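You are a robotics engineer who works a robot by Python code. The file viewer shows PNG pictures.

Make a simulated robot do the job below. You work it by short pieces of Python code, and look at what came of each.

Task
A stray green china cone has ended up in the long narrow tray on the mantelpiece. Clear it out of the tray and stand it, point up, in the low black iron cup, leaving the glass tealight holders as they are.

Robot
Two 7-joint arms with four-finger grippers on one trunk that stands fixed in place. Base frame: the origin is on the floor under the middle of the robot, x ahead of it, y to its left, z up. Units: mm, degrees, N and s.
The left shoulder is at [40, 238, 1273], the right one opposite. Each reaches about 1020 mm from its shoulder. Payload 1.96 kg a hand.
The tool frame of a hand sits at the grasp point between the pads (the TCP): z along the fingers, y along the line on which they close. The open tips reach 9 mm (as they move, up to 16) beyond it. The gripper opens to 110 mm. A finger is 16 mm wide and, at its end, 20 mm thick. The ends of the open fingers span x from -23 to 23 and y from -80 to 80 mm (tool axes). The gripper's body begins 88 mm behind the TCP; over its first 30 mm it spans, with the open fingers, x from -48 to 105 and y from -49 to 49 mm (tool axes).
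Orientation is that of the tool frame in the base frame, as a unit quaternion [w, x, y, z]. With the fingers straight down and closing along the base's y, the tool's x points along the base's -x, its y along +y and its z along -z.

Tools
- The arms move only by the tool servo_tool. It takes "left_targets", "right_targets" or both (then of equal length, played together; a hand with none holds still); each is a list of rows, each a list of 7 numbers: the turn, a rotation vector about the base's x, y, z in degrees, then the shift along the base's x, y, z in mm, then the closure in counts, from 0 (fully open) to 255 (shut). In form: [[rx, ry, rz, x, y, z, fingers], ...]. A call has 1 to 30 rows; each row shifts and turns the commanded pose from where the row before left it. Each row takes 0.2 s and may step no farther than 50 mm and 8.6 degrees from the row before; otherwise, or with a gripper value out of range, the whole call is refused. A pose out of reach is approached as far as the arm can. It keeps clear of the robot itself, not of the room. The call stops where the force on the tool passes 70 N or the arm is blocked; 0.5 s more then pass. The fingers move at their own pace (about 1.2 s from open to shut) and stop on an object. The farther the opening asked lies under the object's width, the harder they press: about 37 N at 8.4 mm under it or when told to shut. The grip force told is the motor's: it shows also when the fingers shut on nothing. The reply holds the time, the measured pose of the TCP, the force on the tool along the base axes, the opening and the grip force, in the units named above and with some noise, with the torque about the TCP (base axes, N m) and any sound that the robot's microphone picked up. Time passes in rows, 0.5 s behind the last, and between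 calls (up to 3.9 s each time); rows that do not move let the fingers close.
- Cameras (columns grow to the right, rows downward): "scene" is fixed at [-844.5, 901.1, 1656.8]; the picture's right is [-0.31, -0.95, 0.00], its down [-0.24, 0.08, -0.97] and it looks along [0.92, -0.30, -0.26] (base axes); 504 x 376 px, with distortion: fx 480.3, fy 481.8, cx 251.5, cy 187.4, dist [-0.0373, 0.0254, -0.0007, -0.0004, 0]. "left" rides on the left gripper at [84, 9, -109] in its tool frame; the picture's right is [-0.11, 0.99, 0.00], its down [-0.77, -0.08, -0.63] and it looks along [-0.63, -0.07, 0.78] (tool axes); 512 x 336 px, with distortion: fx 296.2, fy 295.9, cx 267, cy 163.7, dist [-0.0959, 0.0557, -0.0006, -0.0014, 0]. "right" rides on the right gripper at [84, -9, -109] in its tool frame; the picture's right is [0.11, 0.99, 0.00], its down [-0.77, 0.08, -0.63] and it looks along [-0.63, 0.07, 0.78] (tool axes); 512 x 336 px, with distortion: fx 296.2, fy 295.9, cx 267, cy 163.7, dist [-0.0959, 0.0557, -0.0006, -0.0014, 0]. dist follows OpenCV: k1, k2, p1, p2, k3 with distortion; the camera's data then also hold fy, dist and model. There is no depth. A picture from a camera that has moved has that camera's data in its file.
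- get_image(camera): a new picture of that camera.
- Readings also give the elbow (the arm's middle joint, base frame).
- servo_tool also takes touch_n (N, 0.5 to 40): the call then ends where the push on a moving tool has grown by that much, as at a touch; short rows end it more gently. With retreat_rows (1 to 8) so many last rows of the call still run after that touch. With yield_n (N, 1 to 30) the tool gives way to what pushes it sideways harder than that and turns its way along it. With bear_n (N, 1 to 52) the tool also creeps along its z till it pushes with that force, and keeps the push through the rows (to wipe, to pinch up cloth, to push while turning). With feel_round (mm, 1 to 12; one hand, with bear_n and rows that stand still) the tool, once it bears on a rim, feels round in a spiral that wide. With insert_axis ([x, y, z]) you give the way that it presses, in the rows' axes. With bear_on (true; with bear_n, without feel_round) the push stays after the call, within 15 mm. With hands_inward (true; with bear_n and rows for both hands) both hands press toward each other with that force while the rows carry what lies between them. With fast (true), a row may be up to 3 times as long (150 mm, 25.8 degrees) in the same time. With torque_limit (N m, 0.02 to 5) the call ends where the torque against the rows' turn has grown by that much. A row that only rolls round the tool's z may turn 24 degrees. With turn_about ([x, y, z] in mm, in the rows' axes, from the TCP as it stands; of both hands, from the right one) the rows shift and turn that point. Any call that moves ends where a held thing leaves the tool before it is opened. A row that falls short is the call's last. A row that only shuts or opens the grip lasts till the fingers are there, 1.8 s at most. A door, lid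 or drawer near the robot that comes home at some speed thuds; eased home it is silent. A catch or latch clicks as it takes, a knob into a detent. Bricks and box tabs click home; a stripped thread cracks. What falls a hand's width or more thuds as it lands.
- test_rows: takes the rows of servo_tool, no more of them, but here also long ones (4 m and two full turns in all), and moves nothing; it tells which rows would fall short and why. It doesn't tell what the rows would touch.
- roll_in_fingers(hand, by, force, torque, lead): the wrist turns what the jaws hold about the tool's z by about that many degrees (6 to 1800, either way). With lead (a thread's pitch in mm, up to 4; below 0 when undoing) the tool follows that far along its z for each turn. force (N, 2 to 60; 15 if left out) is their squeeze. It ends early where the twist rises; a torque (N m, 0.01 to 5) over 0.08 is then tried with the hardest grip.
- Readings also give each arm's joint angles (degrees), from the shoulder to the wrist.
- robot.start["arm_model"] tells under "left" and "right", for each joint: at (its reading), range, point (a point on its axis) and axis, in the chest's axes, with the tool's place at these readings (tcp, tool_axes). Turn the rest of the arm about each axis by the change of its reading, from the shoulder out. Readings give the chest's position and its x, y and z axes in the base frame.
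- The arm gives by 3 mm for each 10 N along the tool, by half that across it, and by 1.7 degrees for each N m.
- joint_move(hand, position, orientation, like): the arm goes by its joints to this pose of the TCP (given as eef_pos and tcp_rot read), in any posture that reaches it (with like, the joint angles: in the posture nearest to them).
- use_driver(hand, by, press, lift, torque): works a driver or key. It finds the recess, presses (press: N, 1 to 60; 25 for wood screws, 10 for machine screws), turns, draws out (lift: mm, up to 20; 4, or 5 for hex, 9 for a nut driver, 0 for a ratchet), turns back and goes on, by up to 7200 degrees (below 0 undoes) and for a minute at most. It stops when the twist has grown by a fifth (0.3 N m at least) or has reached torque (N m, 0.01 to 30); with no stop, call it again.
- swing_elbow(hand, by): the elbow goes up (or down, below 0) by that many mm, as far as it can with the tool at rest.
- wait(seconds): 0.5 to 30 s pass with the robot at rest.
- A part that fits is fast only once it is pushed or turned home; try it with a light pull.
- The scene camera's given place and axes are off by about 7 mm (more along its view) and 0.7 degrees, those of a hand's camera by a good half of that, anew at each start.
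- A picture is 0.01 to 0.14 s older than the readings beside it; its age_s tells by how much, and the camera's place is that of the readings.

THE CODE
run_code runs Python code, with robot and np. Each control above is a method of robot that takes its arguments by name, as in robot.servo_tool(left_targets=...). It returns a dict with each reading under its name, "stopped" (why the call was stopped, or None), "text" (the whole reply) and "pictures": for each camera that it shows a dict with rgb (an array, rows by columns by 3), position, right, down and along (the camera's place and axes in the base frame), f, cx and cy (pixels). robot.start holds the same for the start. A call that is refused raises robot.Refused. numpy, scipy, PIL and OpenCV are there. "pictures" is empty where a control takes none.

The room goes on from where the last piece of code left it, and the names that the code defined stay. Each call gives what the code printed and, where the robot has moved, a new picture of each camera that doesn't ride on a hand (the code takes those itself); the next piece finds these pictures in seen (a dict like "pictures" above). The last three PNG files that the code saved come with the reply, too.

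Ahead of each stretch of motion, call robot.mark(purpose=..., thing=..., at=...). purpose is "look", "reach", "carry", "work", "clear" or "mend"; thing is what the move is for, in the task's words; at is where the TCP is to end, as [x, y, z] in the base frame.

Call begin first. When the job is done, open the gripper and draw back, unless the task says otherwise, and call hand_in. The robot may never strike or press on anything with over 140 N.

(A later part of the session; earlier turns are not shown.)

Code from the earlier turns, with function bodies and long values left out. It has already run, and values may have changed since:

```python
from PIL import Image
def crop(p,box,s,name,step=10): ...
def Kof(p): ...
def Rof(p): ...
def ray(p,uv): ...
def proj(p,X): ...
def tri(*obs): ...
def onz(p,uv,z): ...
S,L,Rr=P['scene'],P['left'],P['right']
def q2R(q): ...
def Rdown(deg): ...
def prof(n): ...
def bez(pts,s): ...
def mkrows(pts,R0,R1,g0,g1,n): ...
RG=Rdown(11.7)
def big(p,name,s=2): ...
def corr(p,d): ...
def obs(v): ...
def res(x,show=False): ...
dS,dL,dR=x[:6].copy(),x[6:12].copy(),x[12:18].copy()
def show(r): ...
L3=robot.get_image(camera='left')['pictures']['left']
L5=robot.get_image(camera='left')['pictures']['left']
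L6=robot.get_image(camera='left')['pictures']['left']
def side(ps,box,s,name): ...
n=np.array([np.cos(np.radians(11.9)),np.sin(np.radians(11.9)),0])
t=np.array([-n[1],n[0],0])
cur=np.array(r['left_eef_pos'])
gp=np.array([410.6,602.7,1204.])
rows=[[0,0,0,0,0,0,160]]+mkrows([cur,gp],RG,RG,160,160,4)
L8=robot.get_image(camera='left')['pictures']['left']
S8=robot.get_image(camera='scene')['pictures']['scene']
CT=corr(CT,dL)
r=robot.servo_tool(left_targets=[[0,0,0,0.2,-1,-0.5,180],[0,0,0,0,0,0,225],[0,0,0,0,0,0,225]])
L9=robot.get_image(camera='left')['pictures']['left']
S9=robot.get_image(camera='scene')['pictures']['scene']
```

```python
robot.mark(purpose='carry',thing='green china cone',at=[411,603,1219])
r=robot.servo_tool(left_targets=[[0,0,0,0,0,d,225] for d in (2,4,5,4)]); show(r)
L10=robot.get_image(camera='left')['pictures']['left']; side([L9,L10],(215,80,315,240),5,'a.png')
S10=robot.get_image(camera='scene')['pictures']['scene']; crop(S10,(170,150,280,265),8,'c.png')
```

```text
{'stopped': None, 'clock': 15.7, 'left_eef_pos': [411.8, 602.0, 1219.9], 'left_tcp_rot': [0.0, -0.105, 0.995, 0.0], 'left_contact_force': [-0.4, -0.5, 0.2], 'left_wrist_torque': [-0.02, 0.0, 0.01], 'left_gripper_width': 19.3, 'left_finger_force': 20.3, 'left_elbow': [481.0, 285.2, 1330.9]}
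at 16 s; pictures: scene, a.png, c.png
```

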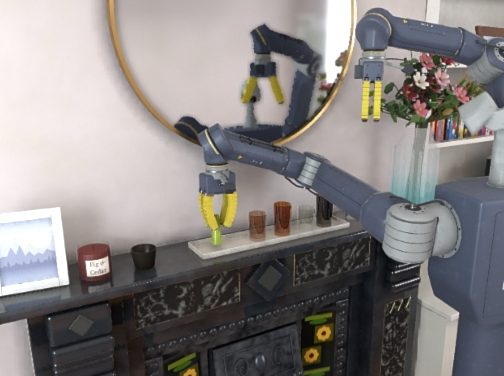

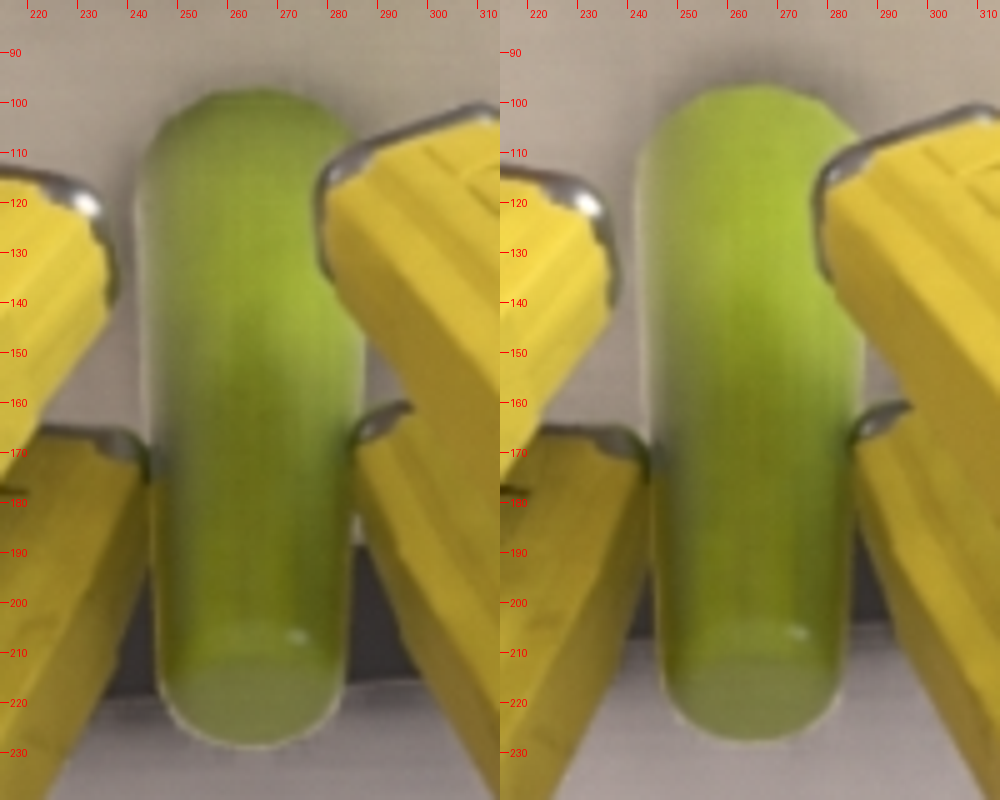

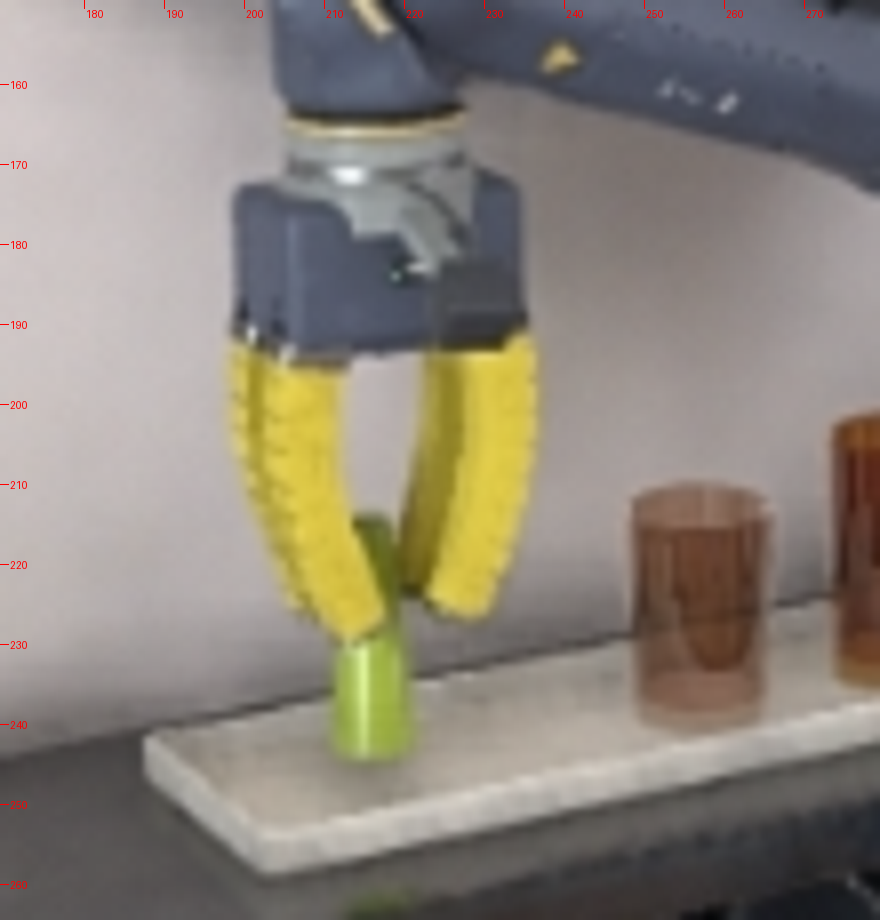

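```python
cur=np.array(r['left_eef_pos']); ov=np.array([353.6,815.5,1270.])
robot.mark(purpose='carry',thing='green china cone',at=ov.tolist())
rows=mkrows([cur,[410,608,1290],[375,735,1290],ov],RG,RG,225,225,15)
r=robot.servo_tool(left_targets=rows); show(r)
L11=robot.get_image(camera='left')['pictures']['left']; big(L11,'a.png'); crop(L11,(200,40,340,240),5,'b.png')
S11=robot.get_image(camera='scene')['pictures']['scene']; crop(S11,(70,165,200,290),7,'c.png')
```

```text
{'stopped': None, 'clock': 19.1, 'left_eef_pos': [351.2, 816.2, 1268.1], 'left_tcp_rot': [0.001, -0.105, 0.995, 0.0], 'left_contact_force': [0.6, -0.7, -0.2], 'left_wrist_torque': [-0.02, 0.0, -0.03], 'left_gripper_width': 19.3, 'left_finger_force': 20.0, 'left_elbow': [389.5, 493.6, 1377.4]}
at 19 s; pictures: scene, a.png, b.png, c.png
```

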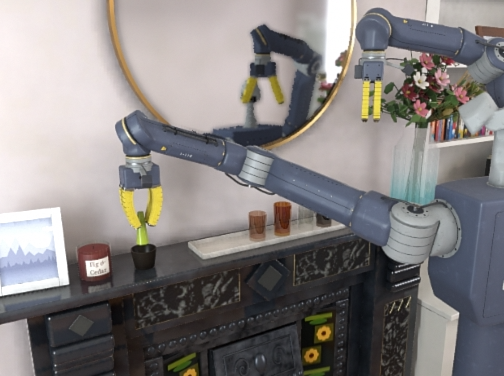

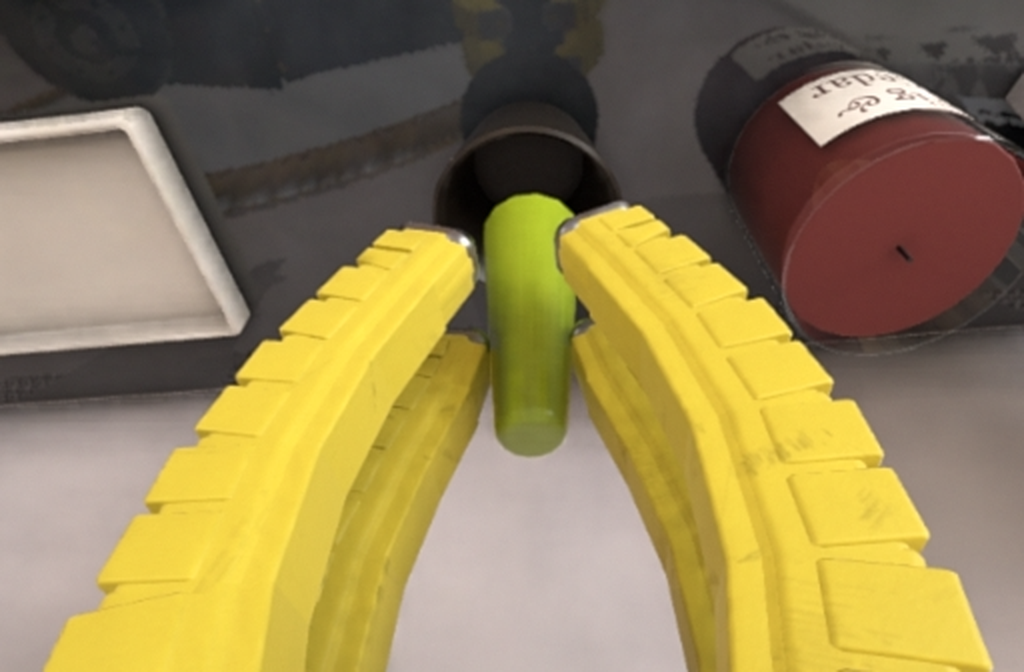

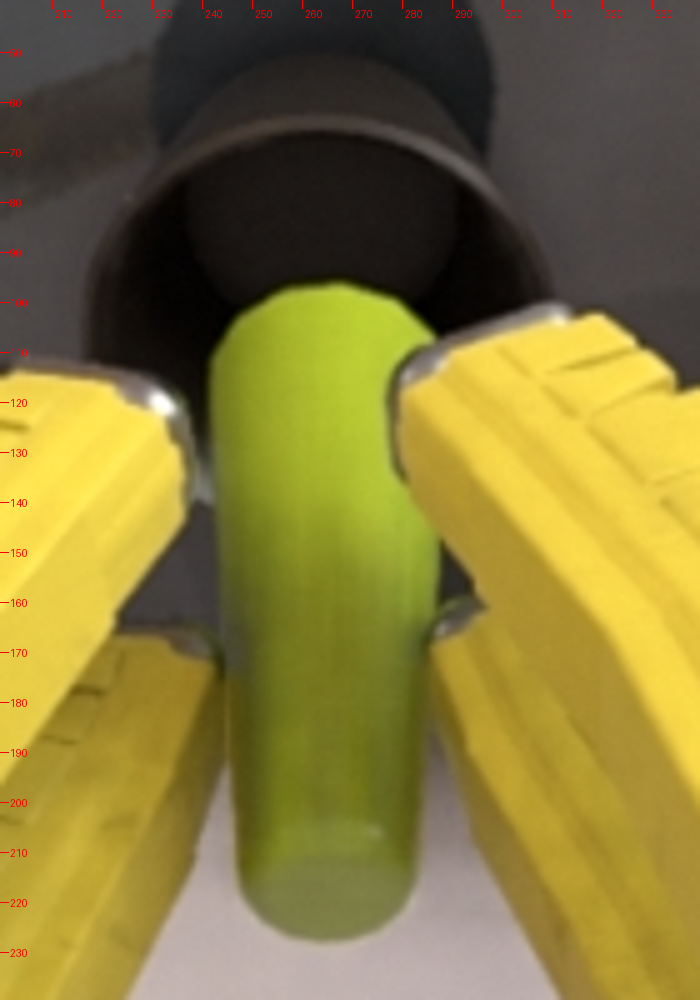

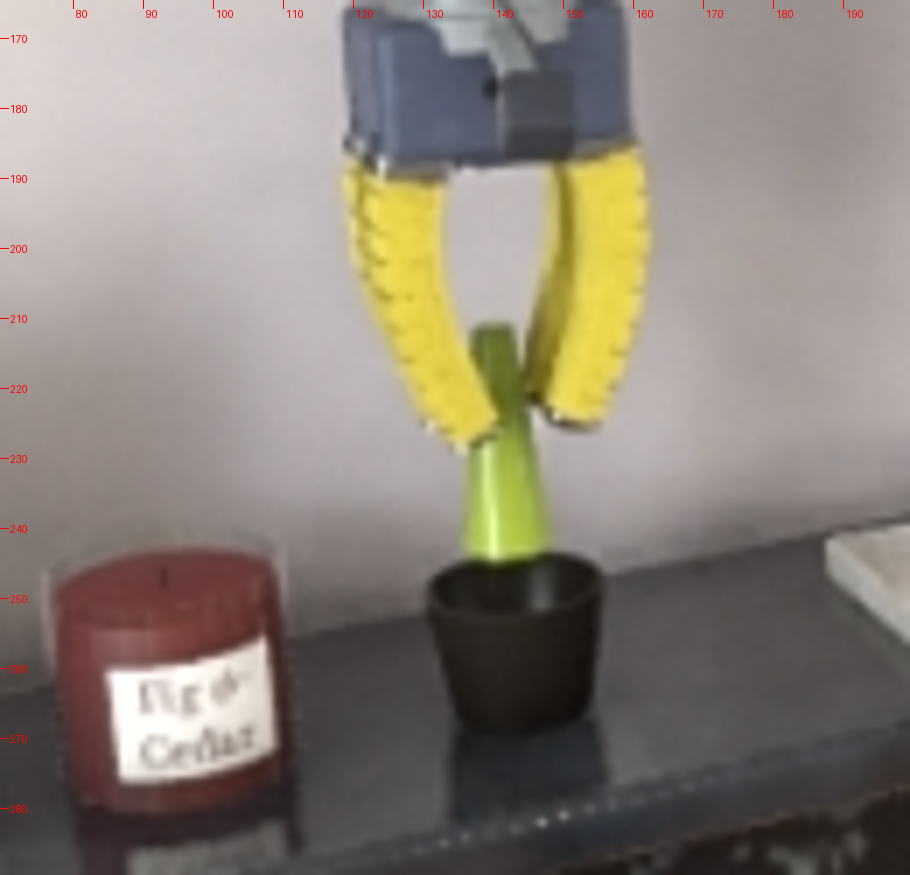

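```python
cur=np.array(r['left_eef_pos'])
def circ(uvs,z):
    X=np.array([onz(CT,uv,z)[:2] for uv in uvs]); s=np.linalg.lstsq(np.c_[2*X,np.ones(len(X))],(X**2).sum(1),rcond=None)[0]
    return s[:2].round(1),round(np.sqrt(s[2]+s[0]**2+s[1]**2),1)
print(L11['position'])
print('rim',circ([(216,109),(218,94),(226,79),(241,67),(263,62.3),(285,67),(300,78),(310,96)],cur[2]-1182.4))
for zf in (1137,1141): print('floor',circ([(236.7,80),(239,90),(247,99.5),(283,98),(289,89),(290.7,79)],cur[2]-zf))
print('cone base',circ([(241.5,116),(245,106),(254,98.5),(266,96),(278,99.5),(286,107)],68),onz(CT,(264.4,219),-18))
```

```text
[ 267.2  808.  1378. ]
rim (array([-17.8,  -1.3]), np.float64(34.2))
floor (array([-16. ,  -1.3]), np.float64(22.7))
floor (array([-14.3,  -1.1]), np.float64(22.3))
cone base (array([-15.1,   0.3]), np.float64(15.8)) [-17.1   0.2 -18. ]
at 19 s; pictures: none, as the robot has not moved
```

```python
tg=cur+1.4*n-1.6*t; tg[2]=1217
robot.mark(purpose='carry',thing='green china cone',at=[float(tg[0]),float(tg[1]),1205])
rows=mkrows([cur,[tg[0],tg[1],1250],tg],RG,RG,225,225,7)+[[0,0,0,0,0,-1.5,225]]*11
r=robot.servo_tool(left_targets=rows,touch_n=2.5); show(r); print([l for l in r['text'].split('\n') if 'right' not in l and 'chest' not in l][:3])
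L12=robot.get_image(camera='left')['pictures']['left']; big(L12,'a.png')
S12=robot.get_image(camera='scene')['pictures']['scene']; crop(S12,(70,165,200,290),7,'c.png')
```

```text
{'stopped': "stopped in row 17 (left hand): the force on the tool changed by as much as was asked; the commanded pose now lies on the row's line, as far along as the tool got", 'clock': 23.9, 'left_eef_pos': [353.8, 814.6, 1204.6], 'left_tcp_rot': [0.001, -0.105, 0.995, 0.0], 'left_contact_force': [0.6, -0.3, 1.0], 'left_wrist_torque': [-0.04, -0.02, 0.02], 'left_gripper_width': 19.3, 'left_finger_force': 21.0, 'left_elbow': [400.3, 492.0, 1323.3]}
['clock: 23.9', 'left_eef_pos: [353.8, 814.6, 1204.6]', 'left_tcp_rot: [0.001, -0.105, 0.995, 0.0]']
at 24 s; pictures: scene, a.png, c.png
```

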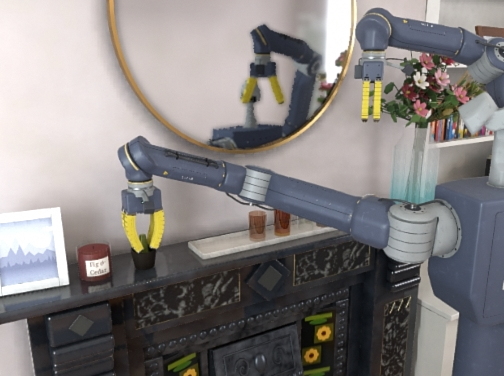

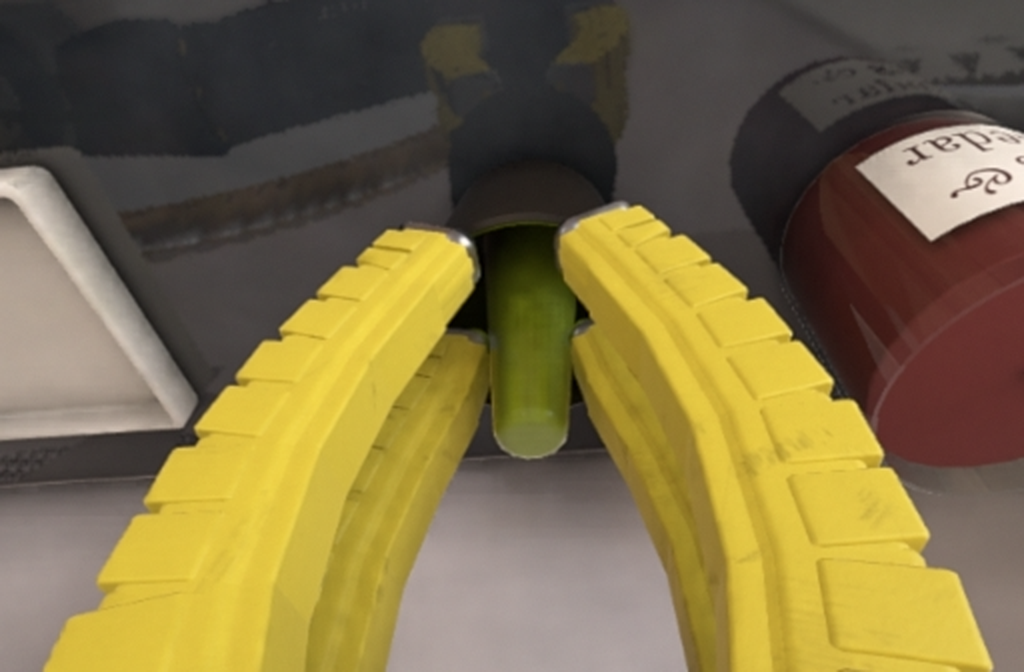

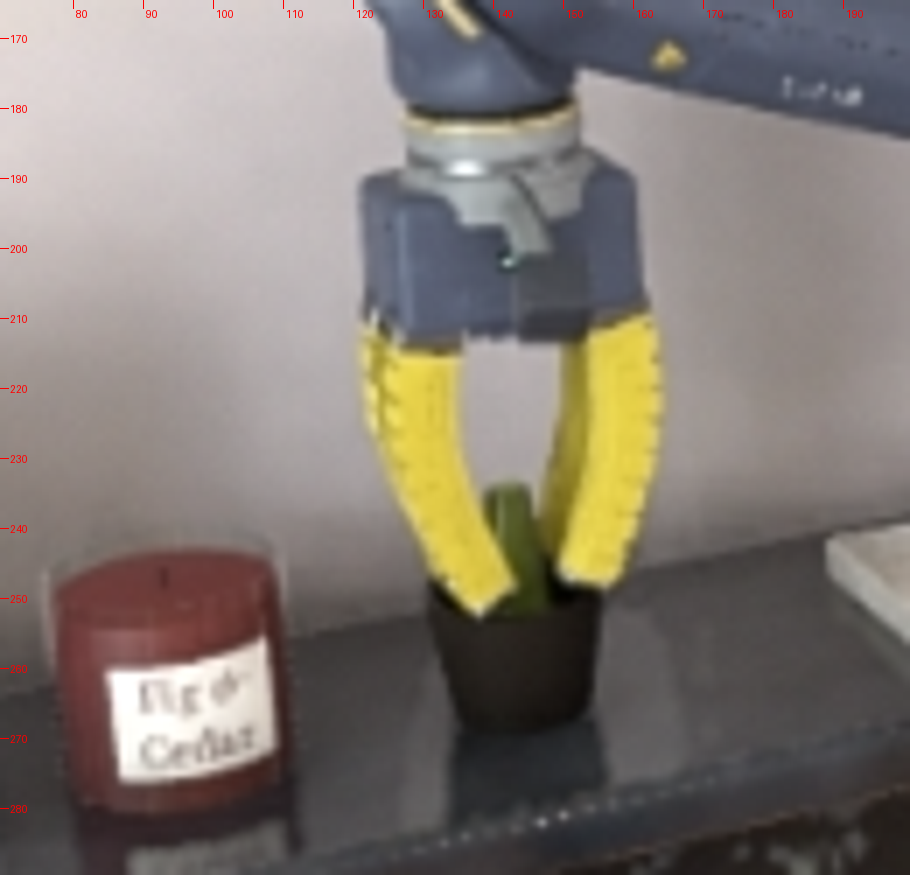

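```python
cur=np.array(r['left_eef_pos']); end=cur-110*n-30*t+[0,0,135]
robot.mark(purpose='clear',thing='green china cone',at=end.round().tolist())
rows=mkrows([cur,cur+[0,0,85],cur+[0,0,125]-20*n,end],RG,RG,140,140,12)
for i in range(6,12): rows[i][6]=0
r=robot.servo_tool(left_targets=[[0,0,0,0,0,0,140]]+rows); print(r['text'])
L13=robot.get_image(camera='left')['pictures']['left']; big(L13,'a.png')
S13=robot.get_image(camera='scene')['pictures']['scene']
a=np.vstack([S['rgb'][180:300,0:380],S13['rgb'][180:300,0:380]]); Image.fromarray(a).resize((1140,720),Image.LANCZOS).save('c.png')
R13=robot.get_image(camera='right')['pictures']['right']; big(R13,'b.png')
```

```text
clock: 27.2
left_eef_pos: [250.7, 763.2, 1340.9]
left_tcp_rot: [0.003, -0.103, 0.995, 0.001]
left_contact_force: [0.2, 0.2, -0.4]
left_wrist_torque: [0.03, -0.03, 0.02]
left_gripper_width: 109.9
left_finger_force: 0.1
left_joint angles: [116.8, 26.1, 62.9, 82.9, 17.3, 134.8, 23.7]
left_elbow: [375.4, 458.4, 1460.9]
right_eef_pos: [312.8, 191.1, 1511.8]
right_tcp_rot: [0.001, -0.491, 0.871, 0.0]
right_contact_force: [1.5, -0.2, -0.6]
right_wrist_torque: [0.04, 0.01, -0.03]
right_gripper_width: 110.0
right_finger_force: 0.1
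right_joint angles: [153.0, -9.0, -95.1, 68.3, -69.0, 122.9, 158.4]
right_elbow: [241.5, -137.9, 1658.7]
left joints allow a turn about the tool's z of: [270.0, -170.0]
chest position: [-0.3, 0.7, 1272.0]
chest axes: [[1.0, 0.0, 0.0001], [0.0, 1.0, 0.0], [-0.0001, 0.0, 1.0]]
at 27 s; pictures: scene, a.png, c.png, b.png
```

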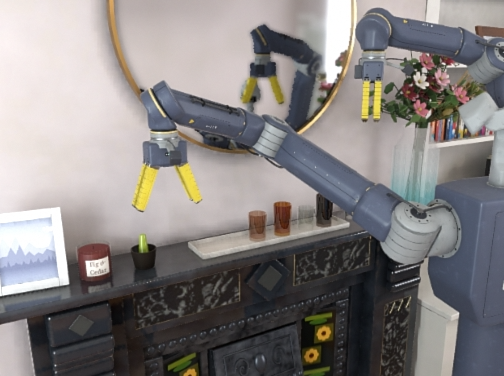

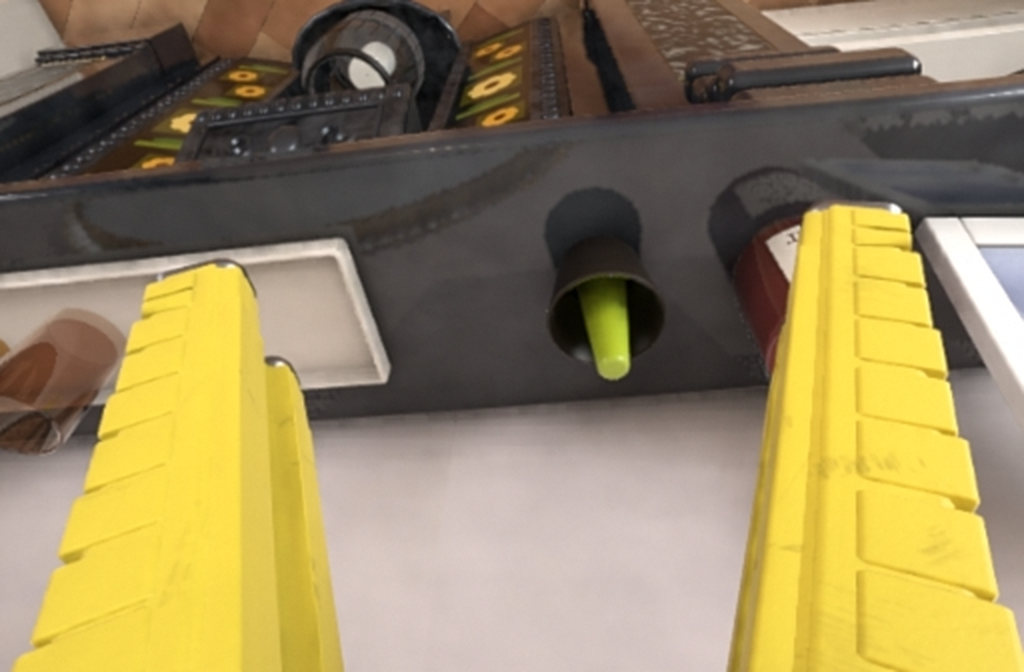

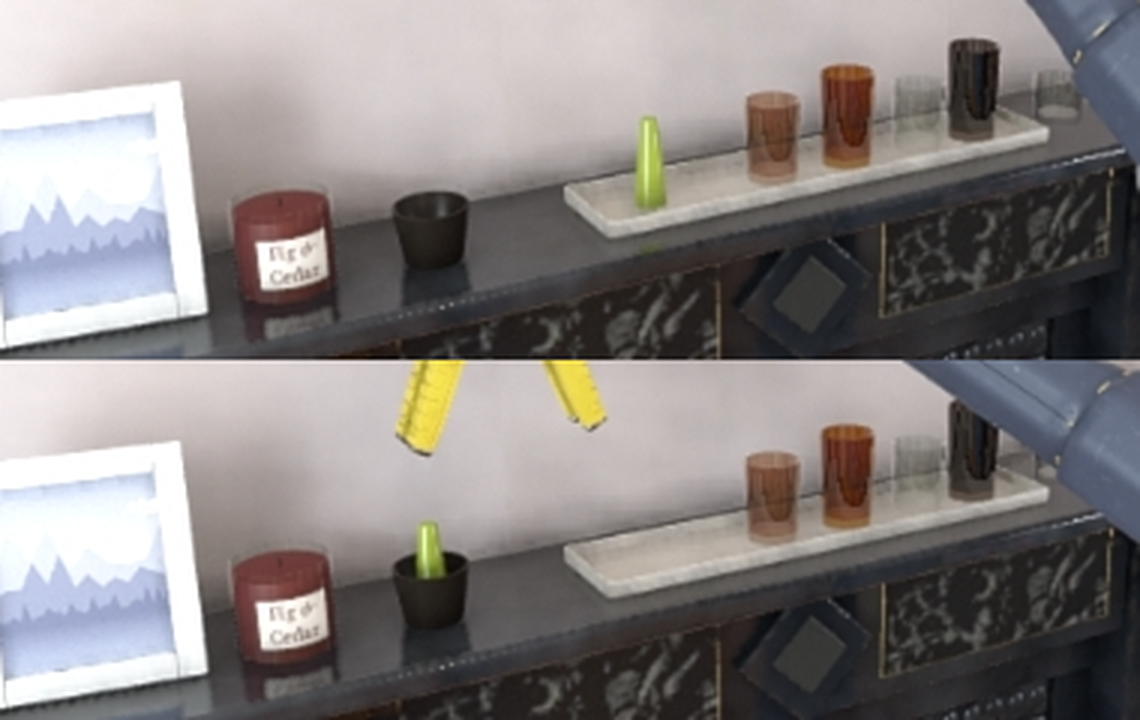

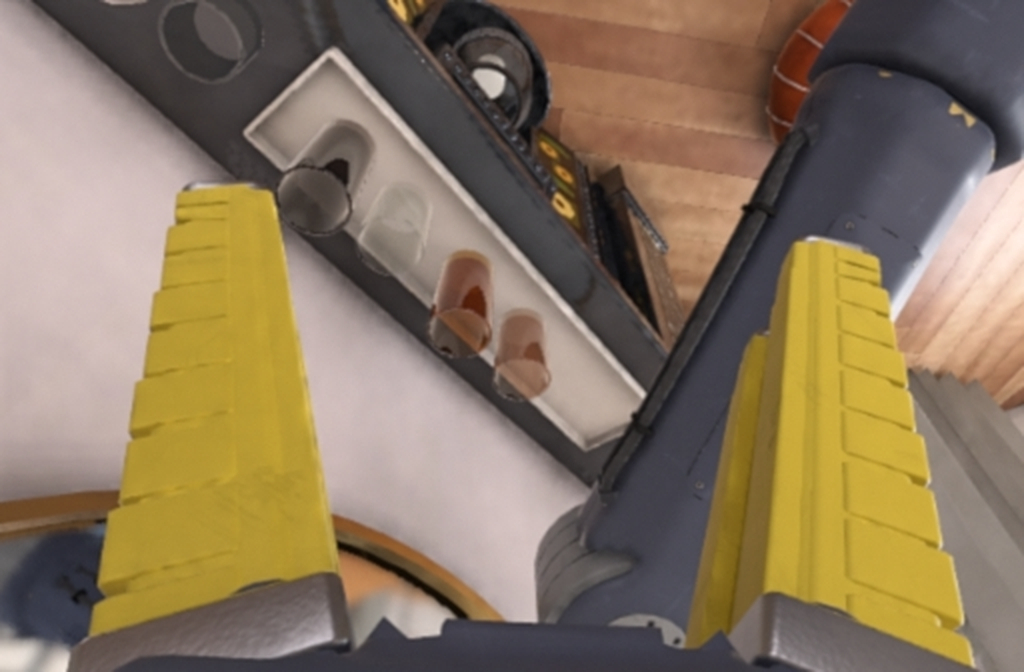

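Request:
hand_in()

```text
Handed in.
```

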